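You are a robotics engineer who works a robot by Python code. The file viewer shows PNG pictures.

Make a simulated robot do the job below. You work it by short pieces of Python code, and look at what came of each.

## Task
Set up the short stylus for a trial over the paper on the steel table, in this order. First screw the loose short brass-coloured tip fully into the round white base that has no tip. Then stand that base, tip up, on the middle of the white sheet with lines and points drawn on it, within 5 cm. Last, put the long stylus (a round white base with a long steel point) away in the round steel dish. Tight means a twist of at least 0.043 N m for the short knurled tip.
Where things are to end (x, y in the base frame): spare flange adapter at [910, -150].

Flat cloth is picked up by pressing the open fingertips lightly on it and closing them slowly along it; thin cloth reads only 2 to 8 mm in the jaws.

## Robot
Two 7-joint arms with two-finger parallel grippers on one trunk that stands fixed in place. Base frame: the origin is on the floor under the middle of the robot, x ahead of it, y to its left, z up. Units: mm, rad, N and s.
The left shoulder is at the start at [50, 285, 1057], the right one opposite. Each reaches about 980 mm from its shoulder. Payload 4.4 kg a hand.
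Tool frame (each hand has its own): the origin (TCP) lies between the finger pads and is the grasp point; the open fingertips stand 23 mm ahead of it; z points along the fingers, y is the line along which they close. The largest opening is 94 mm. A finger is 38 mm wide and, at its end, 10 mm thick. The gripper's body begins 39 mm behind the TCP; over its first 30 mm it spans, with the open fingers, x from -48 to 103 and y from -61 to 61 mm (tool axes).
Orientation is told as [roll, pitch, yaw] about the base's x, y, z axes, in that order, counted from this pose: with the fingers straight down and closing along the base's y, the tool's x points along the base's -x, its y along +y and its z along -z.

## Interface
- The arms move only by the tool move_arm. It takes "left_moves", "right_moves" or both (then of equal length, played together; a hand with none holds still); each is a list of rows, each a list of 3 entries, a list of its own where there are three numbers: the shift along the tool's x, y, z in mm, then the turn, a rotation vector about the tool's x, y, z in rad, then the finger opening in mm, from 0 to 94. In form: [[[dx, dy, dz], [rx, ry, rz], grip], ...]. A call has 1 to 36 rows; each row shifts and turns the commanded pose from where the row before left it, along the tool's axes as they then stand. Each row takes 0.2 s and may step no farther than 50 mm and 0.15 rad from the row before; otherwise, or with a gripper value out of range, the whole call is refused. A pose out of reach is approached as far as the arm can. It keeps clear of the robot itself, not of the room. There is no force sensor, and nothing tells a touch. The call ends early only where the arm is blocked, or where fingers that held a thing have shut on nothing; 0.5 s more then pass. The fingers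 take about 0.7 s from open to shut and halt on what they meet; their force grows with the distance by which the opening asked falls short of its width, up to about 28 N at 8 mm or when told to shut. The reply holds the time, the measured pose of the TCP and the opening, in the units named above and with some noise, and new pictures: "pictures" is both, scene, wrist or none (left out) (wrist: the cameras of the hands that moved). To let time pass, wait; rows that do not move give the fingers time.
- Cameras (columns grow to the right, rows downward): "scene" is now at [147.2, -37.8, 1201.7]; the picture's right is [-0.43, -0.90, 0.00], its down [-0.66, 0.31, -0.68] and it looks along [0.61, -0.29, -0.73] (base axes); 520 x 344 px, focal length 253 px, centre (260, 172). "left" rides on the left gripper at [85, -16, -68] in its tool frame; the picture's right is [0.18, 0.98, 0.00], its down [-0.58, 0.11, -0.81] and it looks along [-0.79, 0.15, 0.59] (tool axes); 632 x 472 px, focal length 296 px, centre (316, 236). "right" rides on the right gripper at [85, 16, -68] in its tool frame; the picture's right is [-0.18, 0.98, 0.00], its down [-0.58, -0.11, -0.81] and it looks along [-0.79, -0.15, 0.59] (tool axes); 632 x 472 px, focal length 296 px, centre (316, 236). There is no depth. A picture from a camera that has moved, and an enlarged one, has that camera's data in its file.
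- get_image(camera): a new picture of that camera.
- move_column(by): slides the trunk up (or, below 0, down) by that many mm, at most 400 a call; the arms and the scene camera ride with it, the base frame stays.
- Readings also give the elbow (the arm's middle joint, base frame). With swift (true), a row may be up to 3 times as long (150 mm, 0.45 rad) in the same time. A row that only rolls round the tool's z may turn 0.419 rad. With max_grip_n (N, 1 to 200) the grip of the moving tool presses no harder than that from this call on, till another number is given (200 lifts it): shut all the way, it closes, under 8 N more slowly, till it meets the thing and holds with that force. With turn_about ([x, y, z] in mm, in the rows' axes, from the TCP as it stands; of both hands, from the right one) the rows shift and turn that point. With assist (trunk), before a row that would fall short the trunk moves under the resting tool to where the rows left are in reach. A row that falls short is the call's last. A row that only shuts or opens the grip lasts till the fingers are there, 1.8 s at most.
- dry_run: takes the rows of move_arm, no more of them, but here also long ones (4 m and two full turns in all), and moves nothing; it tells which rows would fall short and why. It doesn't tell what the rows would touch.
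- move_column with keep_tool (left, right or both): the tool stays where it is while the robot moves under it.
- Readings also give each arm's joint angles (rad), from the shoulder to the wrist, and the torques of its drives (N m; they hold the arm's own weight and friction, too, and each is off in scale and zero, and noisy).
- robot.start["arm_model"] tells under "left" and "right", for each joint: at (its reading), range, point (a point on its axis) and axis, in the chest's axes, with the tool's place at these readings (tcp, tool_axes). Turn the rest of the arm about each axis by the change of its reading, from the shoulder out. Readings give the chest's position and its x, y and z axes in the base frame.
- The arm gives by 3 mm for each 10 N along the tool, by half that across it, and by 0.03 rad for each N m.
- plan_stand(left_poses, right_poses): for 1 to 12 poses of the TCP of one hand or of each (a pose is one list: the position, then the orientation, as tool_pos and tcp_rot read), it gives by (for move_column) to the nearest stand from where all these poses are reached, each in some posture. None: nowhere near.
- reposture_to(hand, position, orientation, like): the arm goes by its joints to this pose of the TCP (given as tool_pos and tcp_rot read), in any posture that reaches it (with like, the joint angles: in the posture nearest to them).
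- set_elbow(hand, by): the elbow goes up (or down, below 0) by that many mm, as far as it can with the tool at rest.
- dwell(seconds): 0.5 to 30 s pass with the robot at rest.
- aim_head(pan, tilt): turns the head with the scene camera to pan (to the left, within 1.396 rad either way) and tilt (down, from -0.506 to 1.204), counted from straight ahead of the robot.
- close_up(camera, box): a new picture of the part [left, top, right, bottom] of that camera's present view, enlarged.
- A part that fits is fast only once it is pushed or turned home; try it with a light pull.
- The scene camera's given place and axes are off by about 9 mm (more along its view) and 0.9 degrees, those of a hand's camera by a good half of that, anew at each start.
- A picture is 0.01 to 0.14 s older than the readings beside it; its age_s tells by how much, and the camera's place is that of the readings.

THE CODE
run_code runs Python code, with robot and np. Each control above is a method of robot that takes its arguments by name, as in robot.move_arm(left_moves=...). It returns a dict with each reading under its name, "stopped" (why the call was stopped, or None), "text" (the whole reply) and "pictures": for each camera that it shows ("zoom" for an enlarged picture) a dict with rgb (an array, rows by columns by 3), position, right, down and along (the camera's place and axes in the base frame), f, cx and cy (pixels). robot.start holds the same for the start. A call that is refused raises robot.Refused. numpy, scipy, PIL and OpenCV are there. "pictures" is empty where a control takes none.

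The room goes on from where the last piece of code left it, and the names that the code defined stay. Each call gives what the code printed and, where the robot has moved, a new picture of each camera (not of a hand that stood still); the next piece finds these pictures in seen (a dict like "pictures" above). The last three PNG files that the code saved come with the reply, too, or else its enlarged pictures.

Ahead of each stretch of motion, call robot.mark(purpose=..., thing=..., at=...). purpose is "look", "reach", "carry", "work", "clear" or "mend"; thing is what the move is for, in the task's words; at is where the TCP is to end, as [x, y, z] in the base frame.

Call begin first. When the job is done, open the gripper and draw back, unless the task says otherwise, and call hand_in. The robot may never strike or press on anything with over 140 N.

Request:
begin()

```text
The code runs in /workdir/runs/start0.
t: 0.0
left_tool_pos: [510.2, -37.4, 985.3]
left_tcp_rot: [0.0, -0.001, 0.0]
left_gripper_width: 94.0
left_joint angles: [1.365, 0.133, -1.121, 1.709, 1.408, -2.011, 1.492]
left_joint torques: [25.91, 0.19, 10.97, 1.69, 0.25, -0.08, 0.23]
left_elbow: [462.4, 324.0, 982.4]
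right_tool_pos: [361.3, -359.6, 894.9]
right_tcp_rot: [0.001, 0.0, 0.001]
right_gripper_width: 94.0
right_joint angles: [0.513, 1.175, -0.394, 2.436, 1.456, -1.929, 1.019]
right_joint torques: [12.04, 13.96, 6.42, 1.02, -0.01, -0.06, -0.02]
right_elbow: [149.0, -671.1, 916.4]
trunk travel left (down, up): [-136.0, 427.0]
chest position: [-0.1, 0.3, 1057.9]
chest axes: [[1.0, 0.0, 0.0], [0.0, 1.0, 0.0], [0.0, 0.0, 1.0]]
head pan, tilt: [-0.443, 0.822]
at 0 s; pictures: scene, right, left
```

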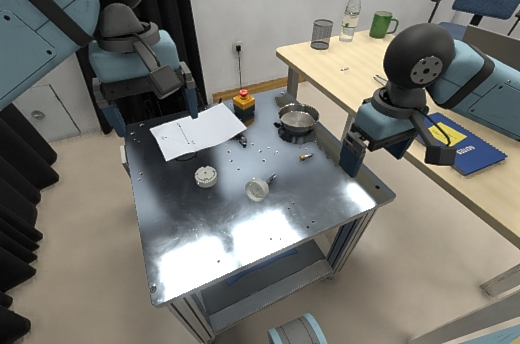

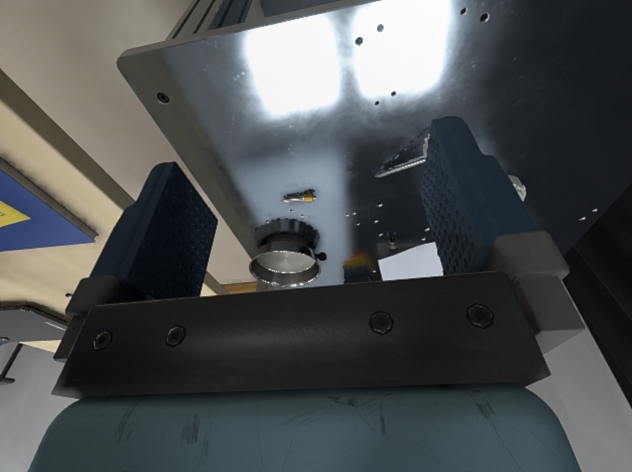

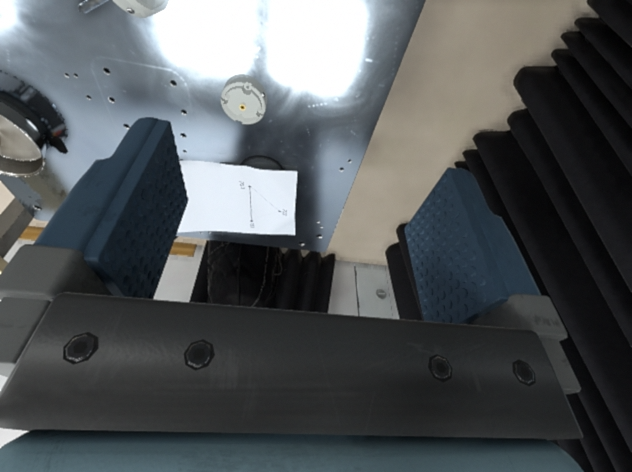

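```python
print(robot.start.keys())
print(robot.start['arm_model'])
for k,v in robot.start['pictures'].items():
    print(k,{a:b for a,b in v.items() if a!='rgb'})
r=robot.close_up(camera='scene',box=[130,80,340,220])
r=robot.close_up(camera='scene',box=[185,150,290,220])
r=robot.close_up(camera='scene',box=[220,90,325,170])
print(r['text'])
```

```text
dict_keys(['stopped', 'text', 't', 'left_tool_pos', 'left_tcp_rot', 'left_gripper_width', 'left_joint angles', 'left_joint torques', 'left_elbow', 'right_tool_pos', 'right_tcp_rot', 'right_gripper_width', 'right_joint angles', 'right_joint torques', 'right_elbow', 'trunk travel left (down, up)', 'chest position', 'chest axes', 'head pan, tilt', 'pictures', 'arm_model'])
{'left': {'at': [1.36502, 0.13317, -1.12102, 1.70833, 1.40918, -2.0101, 1.49243], 'range': [[-1.15192, 2.96706], [-0.40143, 2.56563], [-2.56563, 2.56563], [0.03491, 2.51327], [-2.86234, 2.86234], [-2.00713, 2.00713], [-3.00197, 3.00197]], 'point': [[50.0, 209.4, 0.0], [50.0, 285.0, 0.0], [172.2, 301.7, -25.5], [461.6, 322.9, -77.0], [490.5, 207.6, -25.5], [509.8, -37.8, 90.1], [509.8, -37.8, 35.1]], 'axis': [[0.0, -1.0, 0.0], [0.2043, 0.0, 0.9789], [-0.9702, -0.1328, 0.2025], [-0.1275, -0.431, -0.8933], [-0.0709, 0.9023, -0.4252], [-0.9969, -0.0784, 0.0], [0.0, -0.0001, 1.0]], 'slides': [False, False, False, False, False, False, False], 'tcp': [509.8, -37.8, -71.9], 'tool_axes': [[-1.0, -0.0001, 0.0], [-0.0001, 1.0, 0.0001], [0.0, 0.0001, -1.0]]}, 'right': {'at': [0.51348, 1.17513, -0.39427, 2.43613, 1.45543, -1.92824, 1.0191], 'range': [[-1.15192, 2.96706], [-0.40143, 2.56563], [-2.56563, 2.56563], [0.03491, 2.51327], [-2.86234, 2.86234], [-2.00713, 2.00713], [-3.00197, 3.00197]], 'point': [[50.0, -209.4, 0.0], [50.0, -285.0, 0.0], [73.9, -401.3, -42.3],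 [149.1, -669.6, -138.1], [229.2, -577.1, -95.5], [362.5, -359.9, -0.5], [362.5, -359.9, -55.5]], 'axis': [[0.0, -1.0, 0.0], [-0.871, 0.0, -0.4912], [0.1893, -0.9227, -0.3357], [-0.0839, -0.3559, 0.9308], [0.4902, 0.7985, 0.3495], [0.8522, -0.5233, 0.0004], [0.0002, -0.0005, -1.0]], 'slides': [False, False, False, False, False, False, False], 'tcp': [362.5, -360.0, -162.5], 'tool_axes': [[-1.0, -0.001, -0.0002], [-0.001, 1.0, -0.0005], [0.0002, -0.0005, -1.0]]}}
scene {'position': array([ 147.2,  -37.8, 1201.7]), 'right': array([-0.4288, -0.9034,  0.    ]), 'down': array([-0.662 ,  0.3143, -0.6804]), 'along': array([ 0.6147, -0.2918, -0.7328]), 'f': 253.3, 'cx': 260.0, 'cy': 172.0, 'age_s': 0.13}
right {'position': array([ 277.5, -344.3,  962.8]), 'right': array([ 1.839e-01,  9.830e-01, -5.000e-04]), 'down': array([ 0.5817, -0.1084,  0.8062]), 'along': array([ 0.7924, -0.1486, -0.5917]), 'f': 295.6, 'cx': 316.0, 'cy': 236.0, 'age_s': 0.112}
left {'position': array([ 423.3,  -54.9, 1053.8]), 'right': array([-0.1849,  0.9828, -0.0011]), 'down': array([0.5822, 0.1105, 0.8055]), 'along': array([ 0.7918,  0.1483, -0.5926]), 'f': 295.6, 'cx': 316.0, 'cy': 236.0, 'age_s': 0.104}
4.30 times; it has an f, cx and cy of its own
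at 0 s; pictures: 002_zoom.png, 003_zoom.png, 004_zoom.png
```

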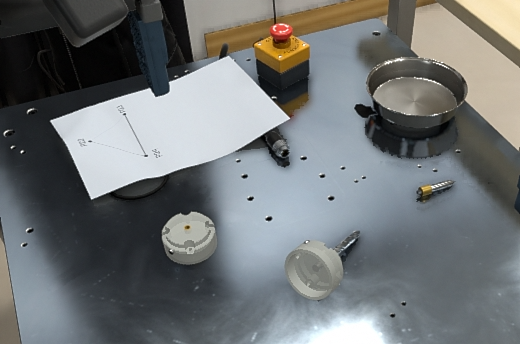

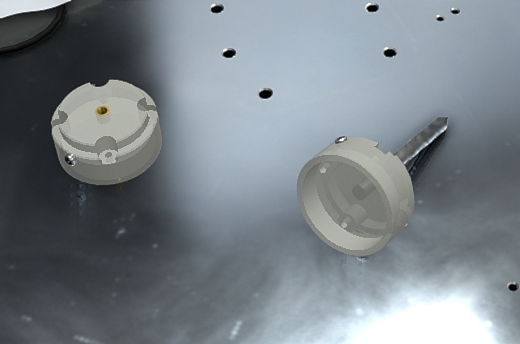

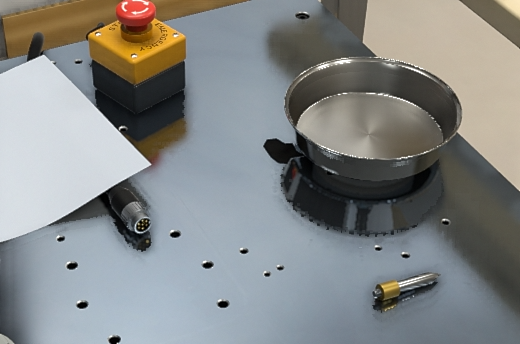

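```python
r=robot.close_up(camera='scene',box=[140,95,255,171])
r=robot.close_up(camera='left',box=[160,60,360,260])
r=robot.close_up(camera='right',box=[230,130,450,300])
```

```text
at 0 s; pictures: 005_zoom.png, 006_zoom.png, 007_zoom.png
```

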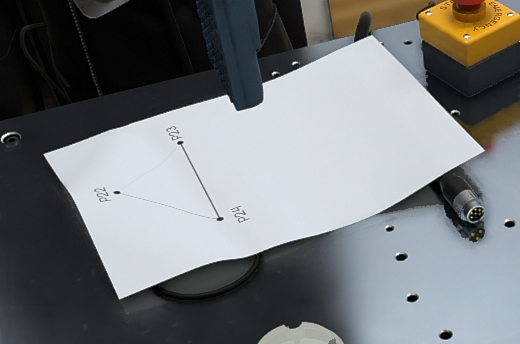

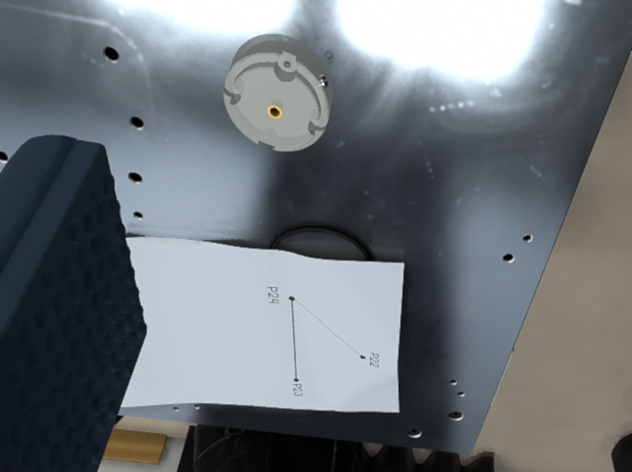

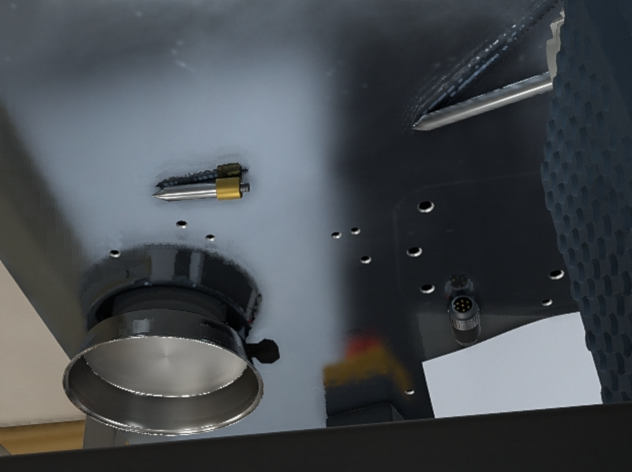

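```python
from PIL import Image
import cv2
from scipy.spatial.transform import Rotation as R
def ray(p,u,v):
    d=np.array(p['along'])+np.array(p['right'])*(u-p['cx'])/p['f']+np.array(p['down'])*(v-p['cy'])/p['f']
    return np.array(p['position'],float), d/np.linalg.norm(d)
def onz(p,u,v,z):
    o,d=ray(p,u,v); return o+d*(z-o[2])/d[2]
def tri(*obs):
    A=np.zeros((3,3));b=np.zeros(3);rs=[]
    for p,u,v in obs:
        o,d=ray(p,u,v);M=np.eye(3)-np.outer(d,d);A+=M;b+=M@o;rs.append((o,M))
    x=np.linalg.solve(A,b)
    return x,[round(float(np.linalg.norm(M@(x-o))),1) for o,M in rs]
def proj(p,x):
    d=np.array(x)-p['position']; z=d@p['along']
    return np.array([p['cx']+p['f']*(d@p['right'])/z,p['cy']+p['f']*(d@p['down'])/z])
def zoom(cam,box):
    return robot.close_up(camera=cam,box=[float(b) for b in box])['pictures']['zoom']
np.set_printoptions(precision=2,suppress=True)
S1=zoom('scene',[185,150,290,220]); S2=zoom('scene',[220,90,325,170]); S3=zoom('scene',[140,95,255,171])
L1=zoom('left',[160,60,360,260]); R1=zoom('right',[230,130,450,300])
print('base hole',tri((S1,102,111),(L1,275,112)))
print('P24',tri((S3,220,219),(L1,291,298)))
print('P22',tri((S3,116,192),(L1,363,357)))
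print('P23',tri((S3,180,143),(L1,296,380)))
print('corner near left',tri((S3,119,298),(L1,404,263)))
print('corner far left',tri((S3,43,154),(L1,399,412)))
print('corner near right',tri((S3,484,151),(R1,422,362)))
print('tip point',tri((S2,440,276),(R1,153,196)))
print('tip brass',tri((S2,388,290),(R1,228,188)))
print('stylus point',tri((S1,447,118),(R1,412,128)))
print('hole',tri((S2,378,247),(R1,210,237)))
print('hole',tri((S2,406,255),(R1,181,224)))
print('hole',tri((S2,223,303),(R1,425,206)))
print('hole',tri((S2,208,264),(R1,414,252)))
print('hole',tri((S1,265,93),(L1,111,53)))
print('hole',tri((S1,229,53),(L1,137,122)))
print('conn',tri((S2,142,226),(R1,463,304)))
S4=zoom('scene',[265,95,330,150]); R2=zoom('right',[235,205,345,295]); L2=zoom('left',[0,70,130,200])
```

```text
base hole (array([ 664.18, -111.18,  664.48]), [3.1, 3.1])
P24 (array([ 833.99, -102.82,  646.49]), [3.4, 3.4])
P22 (array([902.65, -39.6 , 641.69]), [3.5, 3.5])
P23 (array([938.43, -97.63, 646.5 ]), [3.4, 3.4])
corner near left (array([793.37, -17.93, 634.54]), [3.3, 3.3])
corner far left (array([1047.44,    8.28,  591.69]), [2.8, 2.8])
corner near right (array([ 840.52, -314.05,  629.6 ]), [3.0, 3.0])
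tip point (array([ 633.34, -471.82,  615.05]), [1.1, 1.1])
tip brass (array([ 635.02, -424.98,  616.27]), [2.1, 2.1])
stylus point (array([ 611.6 , -312.82,  610.72]), [1.9, 1.9])
hole (array([ 686.91, -448.51,  609.16]), [2.7, 2.7])
hole (array([ 668.75, -463.63,  610.12]), [2.2, 2.2])
hole (array([ 682.73, -306.54,  608.87]), [2.8, 2.8])
hole (array([ 727.34, -314.76,  609.61]), [2.7, 2.7])
hole (array([ 658.86, -209.58,  640.74]), [2.2, 2.2])
hole (array([ 701.16, -201.82,  641.26]), [2.2, 2.2])
conn (array([ 784.4 , -281.98,  617.37]), [2.6, 2.6])
at 0 s; pictures: 013_zoom.png, 014_zoom.png, 015_zoom.png
```

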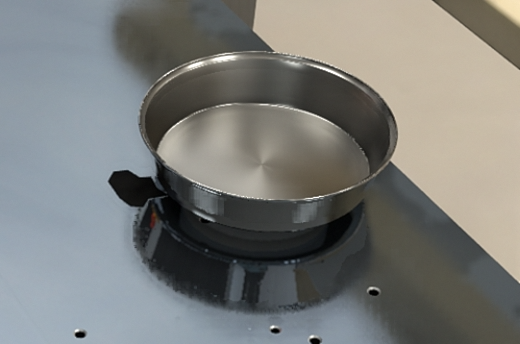

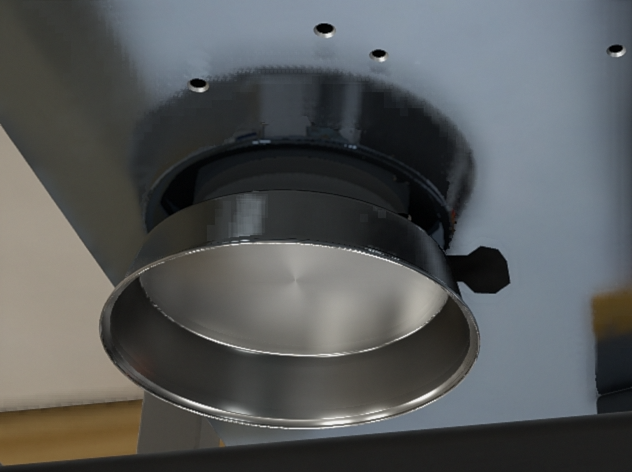

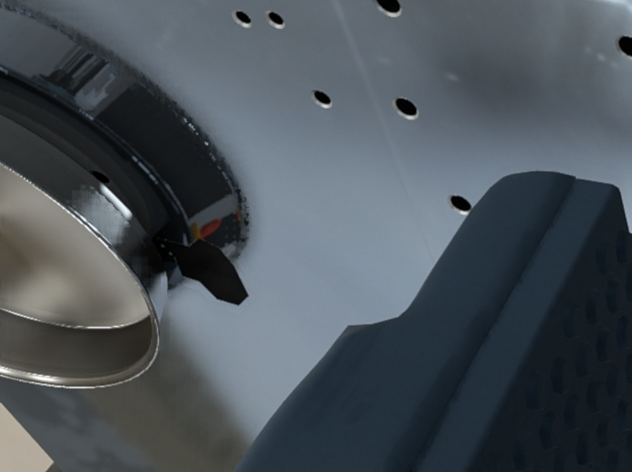

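```python
a=zoom('scene',[320,15,520,185]); b=zoom('scene',[60,0,250,140]); T1=zoom('right',[262,160,342,220])
```

```text
at 0 s; pictures: 016_zoom.png, 017_zoom.png, 018_zoom.png
```

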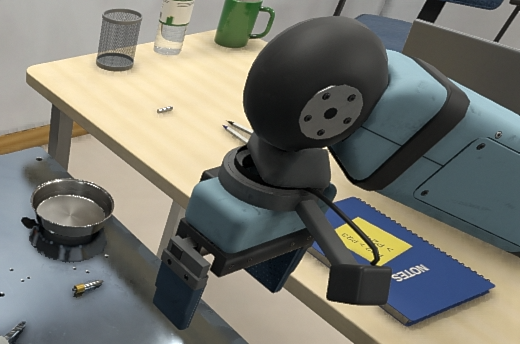

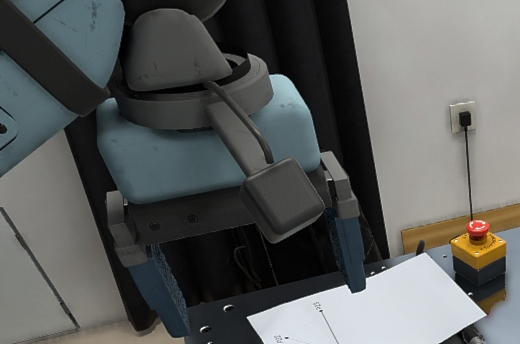

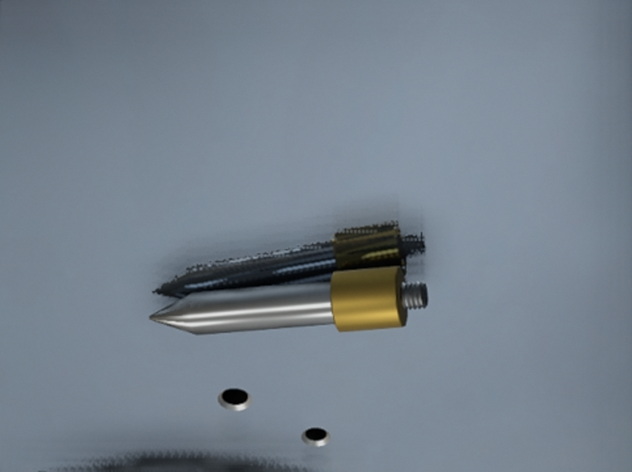

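```python
SZ={'scene':(520,344),'left':(632,472),'right':(632,472)}
def mosaic(cam,x0,y0,nx,ny,k=4):
    W,H=SZ[cam]; w,h=W/k,H/k; rows=[]; first=None
    for j in range(ny):
        row=[]
        for i in range(nx):
            p=zoom(cam,[x0+i*w,y0+j*h,x0+(i+1)*w,y0+(j+1)*h])
            if first is None: first=dict(p)
            row.append(p['rgb'])
        rows.append(np.hstack(row))
    first['rgb']=np.vstack(rows); return first
def save(p,name):
    Image.fromarray(np.asarray(p['rgb'] if isinstance(p,dict) else p).astype(np.uint8)).save(name)
MS=mosaic('scene',115,80,2,3); ML=mosaic('left',0,0,3,2); MR=mosaic('right',145,0,3,3)
for n,m in (('ms',MS),('ml',ML),('mr',MR)):
    save(m,n+'.png'); print(m['rgb'].shape,m['f'],m['cx'],m['cy'],m['position'],m['along'])
```

```text
(1032, 1040, 3) 1013.1 580.0 368.0 [ 147.2  -37.8 1201.7] [ 0.61 -0.29 -0.73]
(944, 1896, 3) 1182.5 1264.0 944.0 [ 423.3  -54.9 1053.8] [ 0.79  0.15 -0.59]
(1416, 1896, 3) 1182.5 684.0 944.0 [ 277.5 -344.3  962.8] [ 0.79 -0.15 -0.59]
at 0 s; pictures: ms.png, ml.png, mr.png
```

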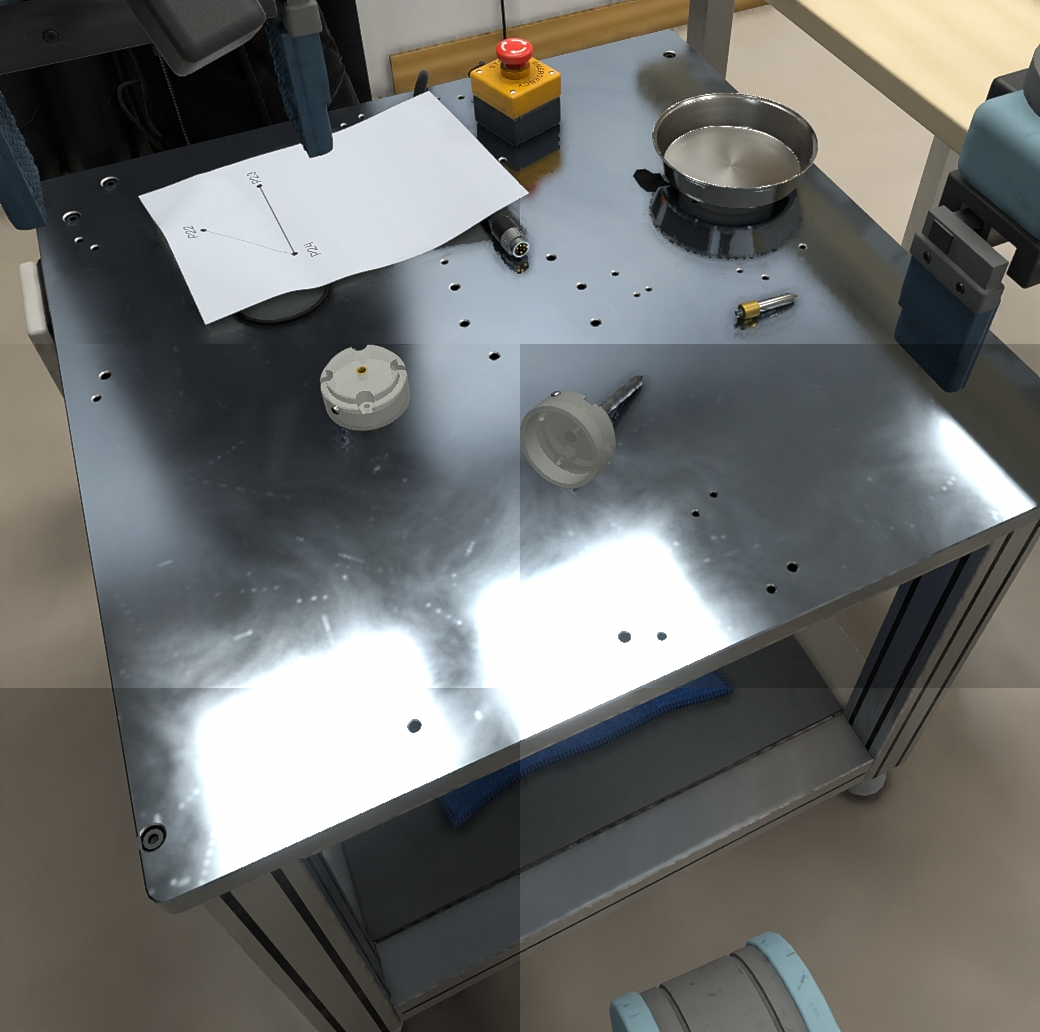

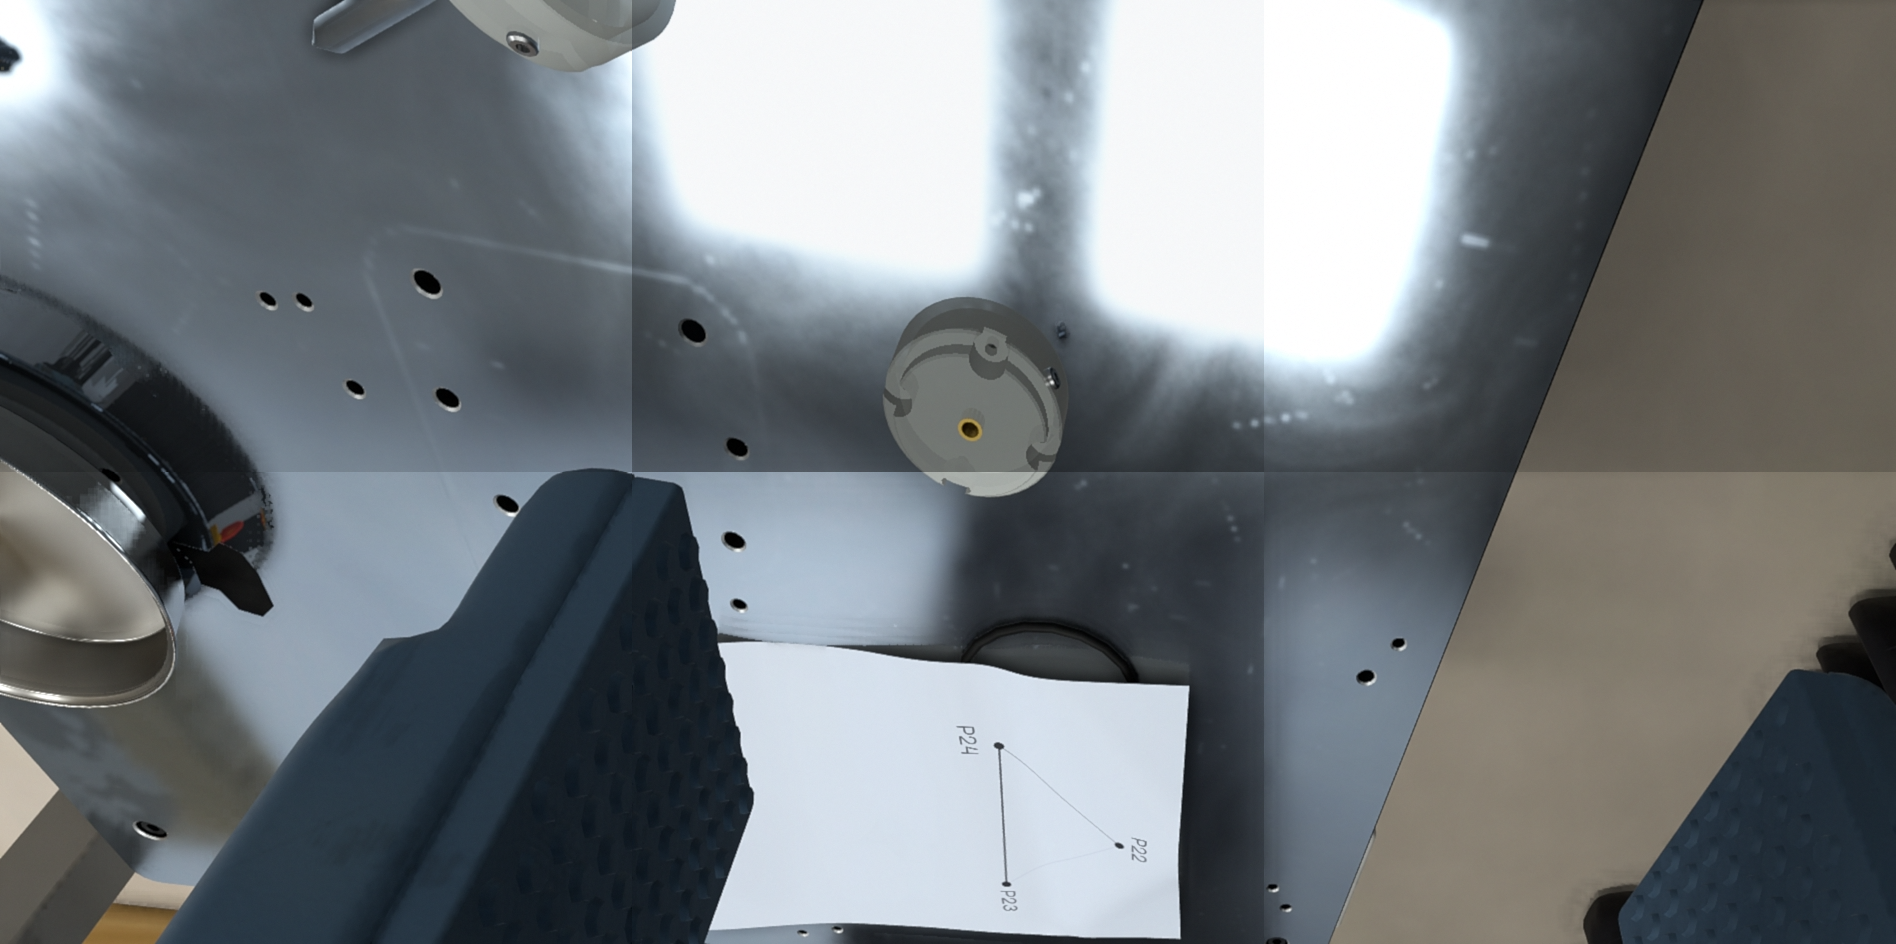

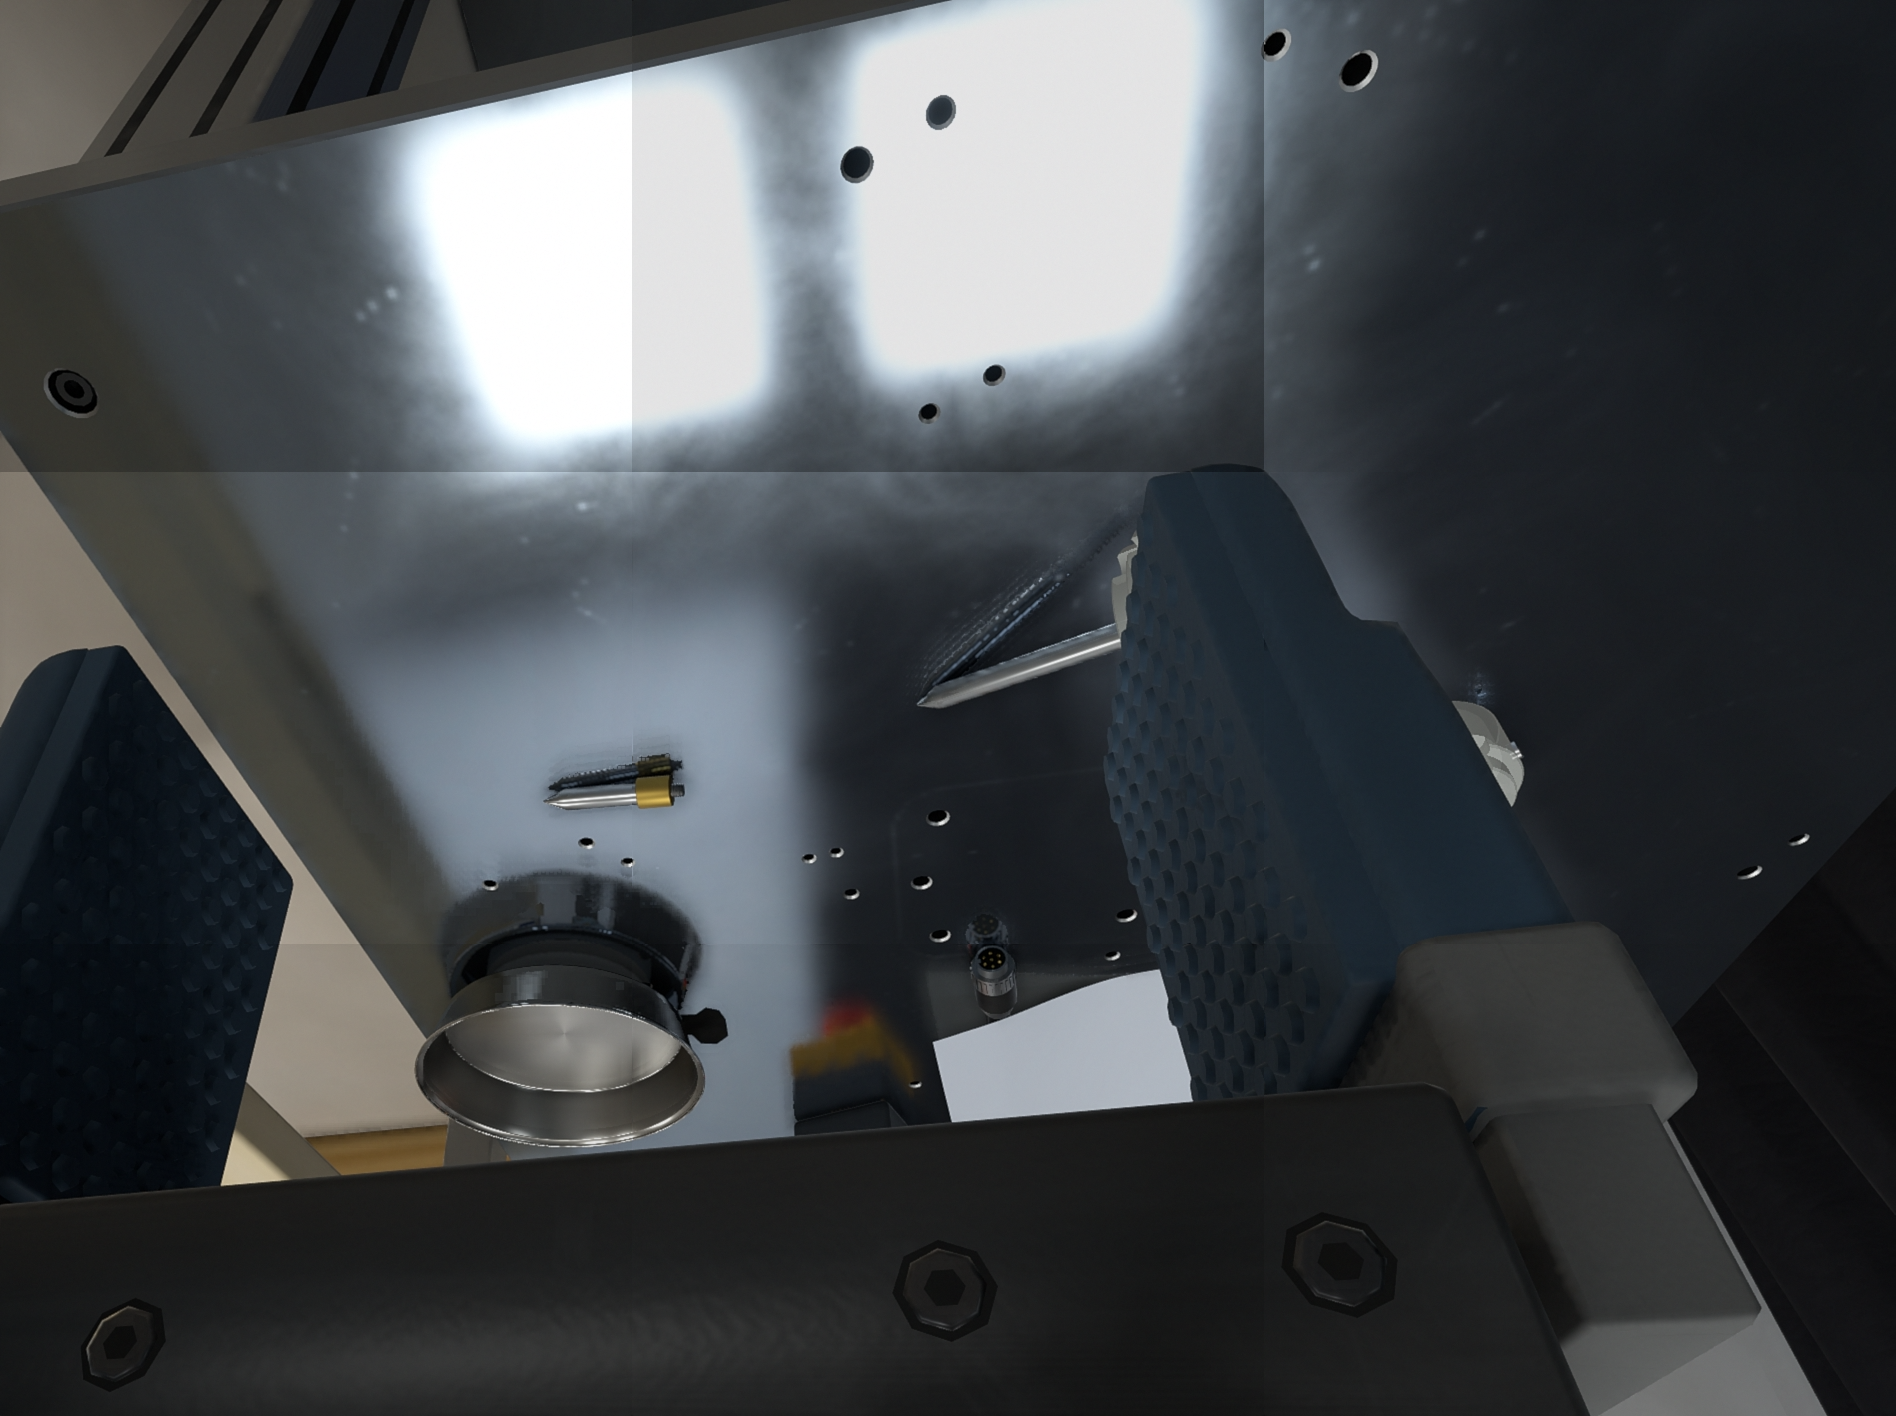

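```python
from scipy.optimize import least_squares
H={'A':[(595.5,323),(427,283),(938,817.5)],'B':[(581.5,286.5),(448,399),(921.5,882.5)],'C':[(551,258),(507,505),(940,936)],
'D':[(615,273.5),(355,389),(851.5,894)],'E':[(637,295),(304,301),(836.5,852.5)],'F':[(648.5,289.5),(267.5,300),(809,858.5)],
'G':[(494,356.5),(692,332),None],'H':[(464.5,323.5),(737,448),None],'I':[(455,287),(734,541),(1126.5,915.5)],'J':[(444.5,262),(739,605),(1112.5,956)],
'K':[(105.5,375),(1366,677.5),(1749,872)],'L':[(96.5,398.5),(1398.5,644),(1799,839)],'M':[(739.5,271),None,(627.5,862)],'N':[(765,277.5),None,(586,843.5)],
'O':[(803,247),None,(490.5,885.5)],'P':[(713.5,494.5),None,(929,412.5)],'Q':[(695.5,513.5),None,(994,375)],'R':[(792.5,567.5),None,(857,164)],
'S':[(771,589.5),None,(940.5,112)],'T':[(661.5,636),None,(1275,44)],'U':[(624.5,636.5),None,(1358,71)],'V':[(669,55),(150,830),None],
'W':[(94.5,247.5),(1273,887.5),None],'X':[(79,240),(1286,908),None]}
def meta(p): return {k:v for k,v in p.items() if k!='rgb'}
OBS=[]  # (cam, viewid, pic, name, u, v)
for n,o in H.items():
    for c,m,uv in zip(('scene','left','right'),(MS,ML,MR),o):
        if uv: OBS.append((c,c+'0',meta(m),n,uv[0],uv[1]))
CAL={c:np.zeros(6) for c in SZ}
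def corr(p,e):
    M=np.array([p['right'],p['down'],p['along']]).T
    U,_,Vt=np.linalg.svd(M); M=U@Vt
    M2=M@R.from_rotvec(e[3:]).as_matrix()
    q=dict(p); q['position']=np.array(p['position'])+M@e[:3]; q['right'],q['down'],q['along']=M2.T
    return q
def C(cam,p): return corr(p,CAL[cam])
PTS={}
def BA():
    global ZT,VE
    names=sorted({o[3] for o in OBS}); views=sorted({o[1] for o in OBS}); cams=list(SZ)
    x0=[0]*18+[610]
    for n in names:
        o=[o for o in OBS if o[3]==n][0]; x0+=list(onz(o[2],o[4],o[5],610)[:2])
    k=len(x0); x0+=[0]*(6*len(views))
    sig={'scene':[5,5,8,.009,.009,.009],'left':[2.8,2.8,4,.005,.005,.005],'right':[2.8,2.8,4,.005,.005,.005]}
    def res(x):
        r=[]
        for c,vw,p,n,u,v in OBS:
            i=cams.index(c); j=views.index(vw); m=names.index(n)
            q=corr(p,x[6*i:6*i+6]+x[k+6*j:k+6*j+6])
            r+=list((proj(q,[x[19+2*m],x[20+2*m],x[18]])-[u,v])/0.8)
        for i,c in enumerate(cams): r+=list(x[6*i:6*i+6]/sig[c])
        r+=list((x[k:].reshape(-1,6)/[.6,.6,.6,.001,.001,.001]).ravel())
        return np.array(r)
    s=least_squares(res,np.array(x0,float),x_scale='jac'); x=s.x
    sd=np.sqrt(np.diag(np.linalg.inv(s.jac.T@s.jac)))
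    for i,c in enumerate(cams):
        CAL[c]=x[6*i:6*i+6]; print(c,CAL[c][:3],np.degrees(CAL[c][3:]),'sd',sd[6*i:6*i+3],np.degrees(sd[6*i+3:6*i+6]))
    ZT=x[18]; print('table',ZT,sd[18],'rms px',0.8*np.sqrt(np.mean(s.fun[:2*len(OBS)]**2)),'max',0.8*np.abs(s.fun[:2*len(OBS)]).max())
    VE={vw:x[k+6*j:k+6*j+6] for j,vw in enumerate(views)}
    for m,n in enumerate(names): PTS[n]=np.array([x[19+2*m],x[20+2*m],ZT])
BA()
s,l,r=C('scene',MS),C('left',ML),C('right',MR)
print('base hole',tri((s,361.5,370),(l,970,429.5)))
print('tip point',tri((s,797,295.5),(r,544,800.5)))
print('long point',tri((s,643,376),(r,918,705)))
print('P24',tri((s,294.5,254),(l,999,746)),'P23',tri((s,259,186),(l,1006.5,884)),'P22',tri((s,203,230.5),(l,1119.5,846)))
print('paper',tri((s,205.5,324),(l,1189.5,686)),tri((s,138,196),(l,1181,938)),tri((s,528,193.5),(r,933,1042)),onz(s,429,92,ZT+20))
print('dish floor centre',tri((s,731,164),(r,565,1034)))
print('table corners',onz(s,150,900,ZT),onz(s,1036,507,ZT),onz(s,670,30,ZT),onz(s,40,180,ZT))
print(PTS)
```

```text
scene [ 2.74 -0.61  4.73] [-0.06  0.14 -0.13] sd [2.6  2.59 4.08] [0.18 0.19 0.17]
left [ 1.01 -0.44  3.81] [ 0.22 -0.   -0.23] sd [2.32 2.29 2.91] [0.19 0.19 0.17]
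right [-0.42  0.77 -3.92] [-0.33  0.03  0.26] sd [2.61 2.27 2.78] [0.16 0.18 0.14]
table 620.7719786525486 5.322040334131699 rms px 0.1999190282285618 max 0.9272437246456207
base hole (array([ 670.33, -114.69,  654.45]), [0.2, 0.2])
tip point (array([ 627.25, -470.16,  622.97]), [0.4, 0.4])
long point (array([ 602.78, -312.89,  622.23]), [0.0, 0.0])
P24 (array([ 856.29, -106.92,  623.35]), [0.2, 0.2]) P23 (array([ 966.02, -101.76,  622.46]), [0.2, 0.2]) P22 (array([908.88, -41.79, 632.89]), [0.1, 0.1])
paper (array([792.44, -20.32, 631.96]), [0.0, 0.0]) (array([993.69,   2.13, 625.54]), [0.1, 0.1]) (array([ 825.96, -313.7 ,  641.69]), [0.1, 0.1]) [1021.11 -289.96  640.77]
dish floor centre (array([ 796.36, -507.21,  632.63]), [0.9, 0.9])
table corners [385.65  92.55 620.77] [ 379.65 -502.14  620.77] [1057.88 -587.38  620.77] [1064.47   81.4   620.77]
{'A': array([ 671.86, -306.1 ,  620.77]), 'B': array([ 716.15, -314.11,  620.77]), 'C': array([ 760.28, -306.33,  620.77]), 'D': array([ 718.5 , -346.94,  620.77]), 'E': array([ 686.83, -351.32,  620.77]), 'F': array([ 688.83, -363.81,  620.77]), 'G': array([ 672.13, -218.17,  620.77]), 'H': array([ 716.23, -209.73,  620.77]), 'I': array([ 760.41, -217.87,  620.77]), 'J': array([ 794.14, -221.07,  620.77]), 'K': array([781.17,  61.01, 620.77]), 'L': array([759.34,  70.54, 620.77]), 'M': array([ 675.75, -444.97,  620.77]), 'N': array([ 659.66, -460.23,  620.77]), 'O': array([ 679.84, -511.41,  620.77]), 'P': array([ 483.81, -305.96,  620.77]), 'Q': array([ 475.47, -286.62,  620.77]), 'R': array([ 411.19, -322.98,  620.77]), 'S': array([ 403.38, -301.43,  620.77]), 'T': array([ 404.16, -221.37,  620.77]), 'U': array([ 413.83, -200.09,  620.77]), 'V': array([1011.  , -560.66,  620.77]), 'W': array([941.78,  48.3 , 620.77]), 'X':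 array([958.67,  59.36, 620.77])}
at 0 s; pictures: none, as the robot has not moved
```

```python
AM=robot.start['arm_model']; CH=np.array(robot.start['chest position'],float)
R0=np.diag([-1.,1,-1])
def rpy2M(r): return R.from_euler('xyz',r).as_matrix()@R0
def M2rpy(M): return R.from_matrix(M@R0.T).as_euler('xyz')
def rv(a): return R.from_rotvec(np.array(a,float)).as_matrix()
def fk(h,q,ch=None):
    ch=CH if ch is None else ch
    m=AM[h]; Rm=np.eye(3); t=np.zeros(3); pts=[]; axs=[]
    for i in range(7):
        a=np.array(m['axis'][i]); a=a/np.linalg.norm(a); p=np.array(m['point'][i])
        pts.append(Rm@p+t+ch); axs.append(Rm@a)
        Ri=rv(a*(q[i]-m['at'][i])); t=Rm@(p-Ri@p)+t; Rm=Rm@Ri
    return Rm@np.array(m['tcp'])+t+ch, Rm@np.array(m['tool_axes']).T, np.array(pts), np.array(axs)
def ik(h,P,M,q0,ch=None,it=60):
    q=np.array(q0,float); lo,hi=np.array(AM[h]['range']).T
    for _ in range(it):
        p,Mm,pts,axs=fk(h,q,ch)
        e=np.r_[(P-p)/300,R.from_matrix(M@Mm.T).as_rotvec()]
        if np.linalg.norm(e)<1e-4: break
        J=np.vstack([np.cross(axs,p-pts).T/300,axs.T])
        w=np.ones(7)
        for _ in range(3):
            dq=w*(J.T@np.linalg.solve((J*w)@J.T+1e-4*np.eye(6),e))
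            bad=((q+dq>hi-0.02)&(dq>0))|((q+dq<lo+0.02)&(dq<0))
            if not (bad&(w>0.01)).any(): break
            w[bad]=1e-4
        q=np.clip(q+dq*min(1,0.3/np.abs(dq).max()),lo,hi)
    return q,np.linalg.norm(e),pts
def iks(h,P,M,ch=None,n=12):
    lo,hi=np.array(AM[h]['range']).T; out=[]
    for i in range(n):
        q,e,pts=ik(h,np.array(P,float),M,AM[h]['at'] if i==0 else lo+(hi-lo)*np.random.rand(7),ch)
        if e<1e-3: out.append((q,pts[3]))
    return out
def frame(z,x):
    z=np.array(z,float); z/=np.linalg.norm(z); x=np.array(x,float); x=x-z*(x@z); x/=np.linalg.norm(x)
    return np.array([x,np.cross(z,x),z]).T
def dirv(head,el):
    head,el=np.radians([head,el]); return np.array([np.cos(el)*np.cos(head),np.cos(el)*np.sin(head),np.sin(el)])
for h in ('left','right'): print(fk(h,robot.start[h+'_joint angles'])[0])
def show(h,P,M,ch=None,n=8):
    print(h,P,M[:,2],M[:,0])
    for q,e in iks(h,P,M,ch,n): print('   ',q,e)
show('left',[520,-60,900],frame([0,0,1],[0,1,0]))
show('left',[520,-60,850],frame(dirv(-90,45),[0,1,0]))
show('left',[560,-100,780],frame(dirv(-90,0),[0,0,1]))
show('right',[670,-115,660],R0)
show('right',[628,-425,645],frame([0,0,-1],[0,-1,0]))
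show('right',[905,-152,665],frame(dirv(20,-35),[0,0,1]))
show('right',[905,-152,665],frame(dirv(20,-35),[0,0,1]),CH-[0,0,100])
show('right',[520,-70,940],frame(dirv(60,0),[0,0,1]))
show('right',[796,-507,680],frame([0,0,-1],[0,-1,0]),CH-[0,0,100])
show('left',[670,-115,700],R0)
```

```text
[509.59 -37.45 986.05]
[ 362.26 -359.77  895.31]
left [520, -60, 900] [0. 0. 1.] [0. 1. 0.]
    [ 1.22  0.07 -1.92  1.35 -1.86 -1.99  0.16] [442.35 294.48 907.31]
    [ 0.35 -0.22 -0.62  1.35  0.03  1.38 -2.23] [205.34 181.14 681.38]
    [ 0.63  0.02 -1.08  1.35  0.56  1.49 -2.6 ] [304.66 277.3  723.52]
    [ 0.49 -0.07 -0.86  1.35  0.32  1.42 -2.44] [257.47 239.32 695.16]
    [ 0.25 -0.4  -0.38  1.35 -0.27  1.4  -2.01] [162.63 114.36 690.68]
left [520, -60, 850] [ 0.   -0.71  0.71] [0.   0.71 0.71]
    [ 0.22 -0.17 -0.38  1.55  2.25 -1.12  1.47] [157.25 206.07 659.18]
    [ 0.27 -0.06 -0.5   1.55 -0.72  1.04 -1.77] [178.08 248.51 659.16]
    [ 0.72  0.33 -1.23  1.55  0.35  0.92 -2.51] [321.72 401.66 758.98]
    [ 0.51  0.21 -0.92  1.55 -0.08  0.88 -2.21] [262.18 359.18 702.57]
left [560, -100, 780] [ 0. -1.  0.] [0. 0. 1.]
    [ 0.44  0.03 -0.61  1.52  1.65 -0.97  1.92] [243.56 288.16 684.72]
    [ 0.29 -0.29 -0.23  1.52 -1.86  1.34 -1.26] [184.68 159.44 680.05]
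    [ 1.14  0.37 -1.66  1.52  0.21  0.43 -2.23] [411.71 417.52 889.4 ]
    [ 1.19  0.36 -1.74  1.52 -2.76 -0.45  0.79] [420.69 414.95 907.95]
    [ 1.16  0.36 -1.7   1.52 -2.86 -0.43  0.86] [415.62 416.61 897.32]
right [670, -115, 660] [ 0.  0. -1.] [-1.  0.  0.]
    [ 0.87  0.27 -0.98  1.27  0.82 -1.66  0.76] [ 369.56 -378.97  801.51]
    [ 0.97  0.32 -1.16  1.27  0.98 -1.56  0.83] [ 388.04 -399.04  835.65]
    [ 1.16  0.36 -1.49  1.27  1.22 -1.39  0.92] [ 416.72 -415.4   899.25]
    [ 0.95  0.31 -1.14  1.27  0.95 -1.58  0.82] [ 385.53 -396.71  830.71]
right [628, -425, 645] [ 0.  0. -1.] [ 0. -1.  0.]
    [ 0.72  0.8  -0.85  1.43  1.02 -1.52 -1.14] [ 258.48 -576.35  838.26]
    [ 1.65  0.78 -2.37  1.43 -1.37  0.85  2.13] [ 359.93 -568.59 1067.62]
right [905, -152, 665] [ 0.77  0.28 -0.57] [0.54 0.2  0.82]
    [ 0.9  -0.03 -0.29  0.61  0.47 -0.55  2.83] [ 389.55 -267.67  810.59]
    [ 0.89 -0.03 -0.27  0.61 -2.69  0.55 -0.33] [ 388.99 -264.77  810.05]
    [ 0.98  0.11 -0.81  0.61 -2.41  0.46 -0.03] [ 405.11 -314.43  834.84]
    [ 1.12  0.18 -1.35  0.61 -2.15  0.33  0.25] [ 426.24 -340.32  878.77]
    [ 1.42  0.06 -2.51  0.61  2.79  0.01  2.71] [ 462.65 -300.11  979.13]
right [905, -152, 665] [ 0.77  0.28 -0.57] [0.54 0.2  0.82]
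    [ 0.89 -0.05 -0.18  0.86  0.32 -0.8   2.89] [ 388.07 -262.    709.04]
    [ 1.33  0.3  -1.64  0.86  1.01 -0.41 -2.57] [ 444.74 -390.89  859.76]
    [ 1.09  0.24 -1.01  0.86  0.75 -0.61 -2.9 ] [ 419.04 -369.43  775.23]
    [ 0.9  -0.24  0.26  0.86  0.07 -0.84  2.62] [ 381.89 -190.19  717.77]
    [ 0.91 -0.29  0.37  0.86  0.01 -0.84  2.55] [ 381.87 -173.54  724.99]
right [520, -70, 940] [0.5  0.87 0.  ] [0. 0. 1.]
    [ 0.26  0.09 -0.26  2.18  1.02 -1.    2.64] [ 175.23 -315.94  657.74]
    [ 1.41  0.86 -1.72  2.18 -0.72 -0.34 -1.08] [ 334.04 -590.69 1008.47]
    [ 0.2  -0.25 -0.07  2.18  0.94 -1.31  2.42] [ 150.74 -178.07  663.86]
    [-1.13  2.54  0.7   2.19 -1.03 -0.77 -0.42] [ 375.71 -512.09 1195.57]
    [ 0.65  0.7  -0.85  2.18  0.81 -0.39 -2.94] [ 262.4  -542.41  802.48]
    [ 0.22 -0.07 -0.17  2.18 -2.15  1.15 -0.61] [ 161.77 -251.32  653.94]
right [796, -507, 680] [ 0.  0. -1.] [ 0. -1.  0.]
    [ 1.2   0.55 -0.88  0.67  1.   -1.61 -1.57] [ 395.78 -491.37  837.63]
    [ 1.18  0.05  0.81  0.68 -0.73 -1.68 -2.09] [ 442.75 -320.51  812.31]
    [ 1.68  0.51 -2.45  0.67 -0.82  1.18  1.54] [ 421.97 -479.04  982.49]
    [ 1.25  0.58 -1.05  0.67  1.14 -1.57 -1.54] [ 395.66 -499.64  852.74]
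left [670, -115, 700] [ 0.  0. -1.] [-1.  0.  0.]
    [ 1.16 -0.15 -1.35  0.85  1.08 -1.51  0.97] [429.92 203.52 897.67]
    [ 1.49 -0.19 -2.06  0.85 -1.31  1.17 -2.13] [ 456.51  187.42 1014.71]
    [ 1.02 -0.21 -1.03  0.85  0.74 -1.63  0.87] [402.59 182.98 853.15]
at 0 s; pictures: none, as the robot has not moved
```

```python
from scipy.special import comb
def orth(M):
    U,_,Vt=np.linalg.svd(M); return U@Vt
CMD={h:[np.array(AM[h]['tcp'])+CH, orth(np.array(AM[h]['tool_axes']).T), 94.] for h in ('left','right')}
def sm(s,a=0,b=1):
    t=np.clip((s-a)/(b-a),0,1); return t
def curve(h,P,M,g=None,via=(),rs=(0,1),gs=(0,1),start=None,Mvia=None):
    P0,M0,g0=start or CMD[h]; g=g0 if g is None else g
    cp=[P0]+[np.array(v,float) for v in via]+[np.array(P,float)]; n=len(cp)-1
    sl=lambda A,B,t: A@rv(R.from_matrix(A.T@B).as_rotvec()*t)
    def f(s):
        t=sm(s,*rs)
        Mm=sl(M0,M,t) if Mvia is None else sl(sl(M0,Mvia,t),sl(Mvia,M,t),t)
        return [sum(comb(n,i)*s**i*(1-s)**(n-i)*cp[i] for i in range(n+1)),Mm,g0+(g-g0)*sm(s,*gs)]
    return f
def arclen(f,v,w):
    ss=np.linspace(0,1,201); ps=[f(s) for s in ss]
    d=[max(np.linalg.norm(b[0]-a[0])/v,R.from_matrix(a[1].T@b[1]).magnitude()/w,1e-6) for a,b in zip(ps,ps[1:])]
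    return ss,np.r_[0,np.cumsum(d)]
def sample(fs,v=42,w=0.14,nmin=1):
    al={h:arclen(f,v,w) for h,f in fs.items()}; Lm=max(a[1][-1] for a in al.values())
    n=nmin
    while True:
        wt=np.minimum(1,np.minimum(np.arange(1,n+1)/2.5,np.arange(n,0,-1)/3.5))
        if wt.sum()>=Lm: break
        n+=1
    u=np.cumsum(wt)/wt.sum()
    return {h:[f(s) for s in np.interp(u*al[h][1][-1],al[h][1],al[h][0])] for h,f in fs.items()}
def torows(h,poses,start=None):
    P,M,_=start or CMD[h]; rows=[]
    for p,m,g in poses:
        rows.append([[float(x) for x in np.round(M.T@(p-P),4)],[float(x) for x in np.round(R.from_matrix(M.T@m).as_rotvec(),6)],float(np.clip(g,0,94))]); P,M=p,m
    return rows
def dry(ps):
    r=robot.dry_run(**{h+'_moves':torows(h,p) for h,p in ps.items()}); print(r['text']); return r
LAST=robot.start
def meas(h,r=None):
    r=r or LAST; return np.array(r[h+'_tool_pos'],float),rpy2M(r[h+'_tcp_rot'])
def report(r,hs):
    print('t',r['t'],'stopped',r['stopped'],'chest',r['chest position'])
    for h in hs:
        p,m=meas(h,r)
        print(h,p,'err',p-CMD[h][0],'rot err deg',np.degrees(R.from_matrix(m@CMD[h][1].T).as_rotvec()),'grip',r[h+'_gripper_width'],'\n   q',r[h+'_joint angles'],'elbow',r[h+'_elbow'],'\n   tau',r[h+'_joint torques'])
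def go(ps,quiet=False,**kw):
    global LAST
    r=robot.move_arm(**{h+'_moves':torows(h,p) for h,p in ps.items()},**kw); LAST=r
    for h,p in ps.items(): CMD[h]=[np.array(p[-1][0]),orth(p[-1][1]),p[-1][2]]
    if r['stopped'] or 'short' in r['text']: print(r['text'])
    if not quiet: report(r,ps)
    return r
WORK=np.array([520.,-30,830])
ML_=frame([0,-1,0],[0,0,1])
ps=sample({'right':curve('right',[668,-116,730],R0,via=[[600,-190,850]]),'left':curve('left',WORK+[0,110,0],ML_,via=[[515,80,940]])})
print(len(ps['left'])); r=dry(ps); print(r.keys())
def simq(h,poses,q=None,ch=None):
    q=np.array(LAST[h+'_joint angles']) if q is None else q
    for i,(p,m,g) in enumerate(poses):
        q,e,pts=ik(h,p,m,q,ch)
        if i%3==0 or i==len(poses)-1: print(i,q,round(e,3),pts[3])
    return q
ql=simq('left',ps['left']); qr=simq('right',ps['right'])
```

```text
18
every row is in reach
dict_keys(['stopped', 'text', 'every row is in reach', 'pictures'])
0 [ 1.34  0.15 -1.1   1.72  1.43 -2.    1.52] 0.0 [459.15 330.2  972.6 ]
3 [ 1.19  0.26 -0.96  1.76  1.54 -1.89  1.67] 0.0 [435.12 375.93 915.89]
6 [ 1.01  0.35 -0.82  1.8   1.65 -1.73  1.8 ] 0.0 [395.16 415.58 856.39]
9 [ 0.81  0.41 -0.68  1.83  1.73 -1.54  1.9 ] 0.0 [342.4 442.  799.7]
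12 [ 0.59  0.43 -0.57  1.85  1.79 -1.33  1.97] 0.0 [280.07 451.07 747.54]
15 [ 0.39  0.4  -0.47  1.86  1.84 -1.12  2.02] 0.0 [215.58 439.95 703.76]
17 [ 0.33  0.38 -0.45  1.85  1.85 -1.06  2.03] 0.0 [195.84 432.39 692.05]
0 [ 0.55  1.13 -0.42  2.42  1.44 -1.95  1.03] 0.0 [ 161.9  -661.46  908.52]
3 [ 0.78  0.97 -0.69  2.27  1.35 -1.97  1.06] 0.0 [ 234.45 -624.07  891.83]
6 [ 0.87  0.79 -0.81  2.09  1.24 -1.98  1.04] 0.0 [ 292.22 -572.24  869.73]
9 [ 0.92  0.63 -0.89  1.88  1.13 -1.94  0.99] 0.0 [ 335.13 -519.71  857.35]
12 [ 0.96  0.49 -0.96  1.66  1.04 -1.87  0.93] 0.0 [ 366.96 -466.79  850.22]
15 [ 0.98  0.36 -1.02  1.43  0.97 -1.76  0.86] 0.0 [ 387.12 -415.77  843.63]
17 [ 0.98  0.32 -1.04  1.36  0.95 -1.73  0.84] 0.0 [ 390.99 -400.67  841.07]
at 0 s; pictures: scene
```

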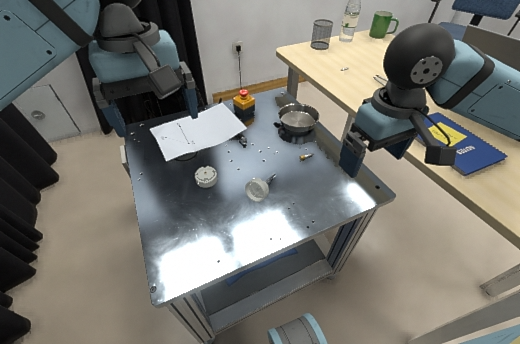

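```python
robot.mark(purpose='reach',thing='round white base that has no tip',at=[670,-115,650])
r=go(ps)
```

```text
t 4.1 stopped None chest [-0.2, 0.0, 1056.8]
right [ 668.1 -115.5  727.3] err [ 0.1  0.5 -2.7] rot err deg [-0.06 -0.    0.06] grip 94.0 
   q [1.094, 0.37, -1.234, 1.363, 1.107, -1.618, 0.904] elbow [407.5, -414.4, 881.0] 
   tau [29.08, 0.29, 9.2, 4.56, -0.06, 0.0, 0.05]
left [521.   79.5 829. ] err [ 1.  -0.5 -1. ] rot err deg [ 0.01  0.01 -0.1 ] grip 94.0 
   q [0.457, 0.553, -0.668, 1.85, 2.066, -0.864, 1.923] elbow [224.6, 492.8, 735.3] 
   tau [18.97, 5.46, 8.01, 8.61, 0.87, 0.32, 0.22]
at 4 s; pictures: scene, right, left
```

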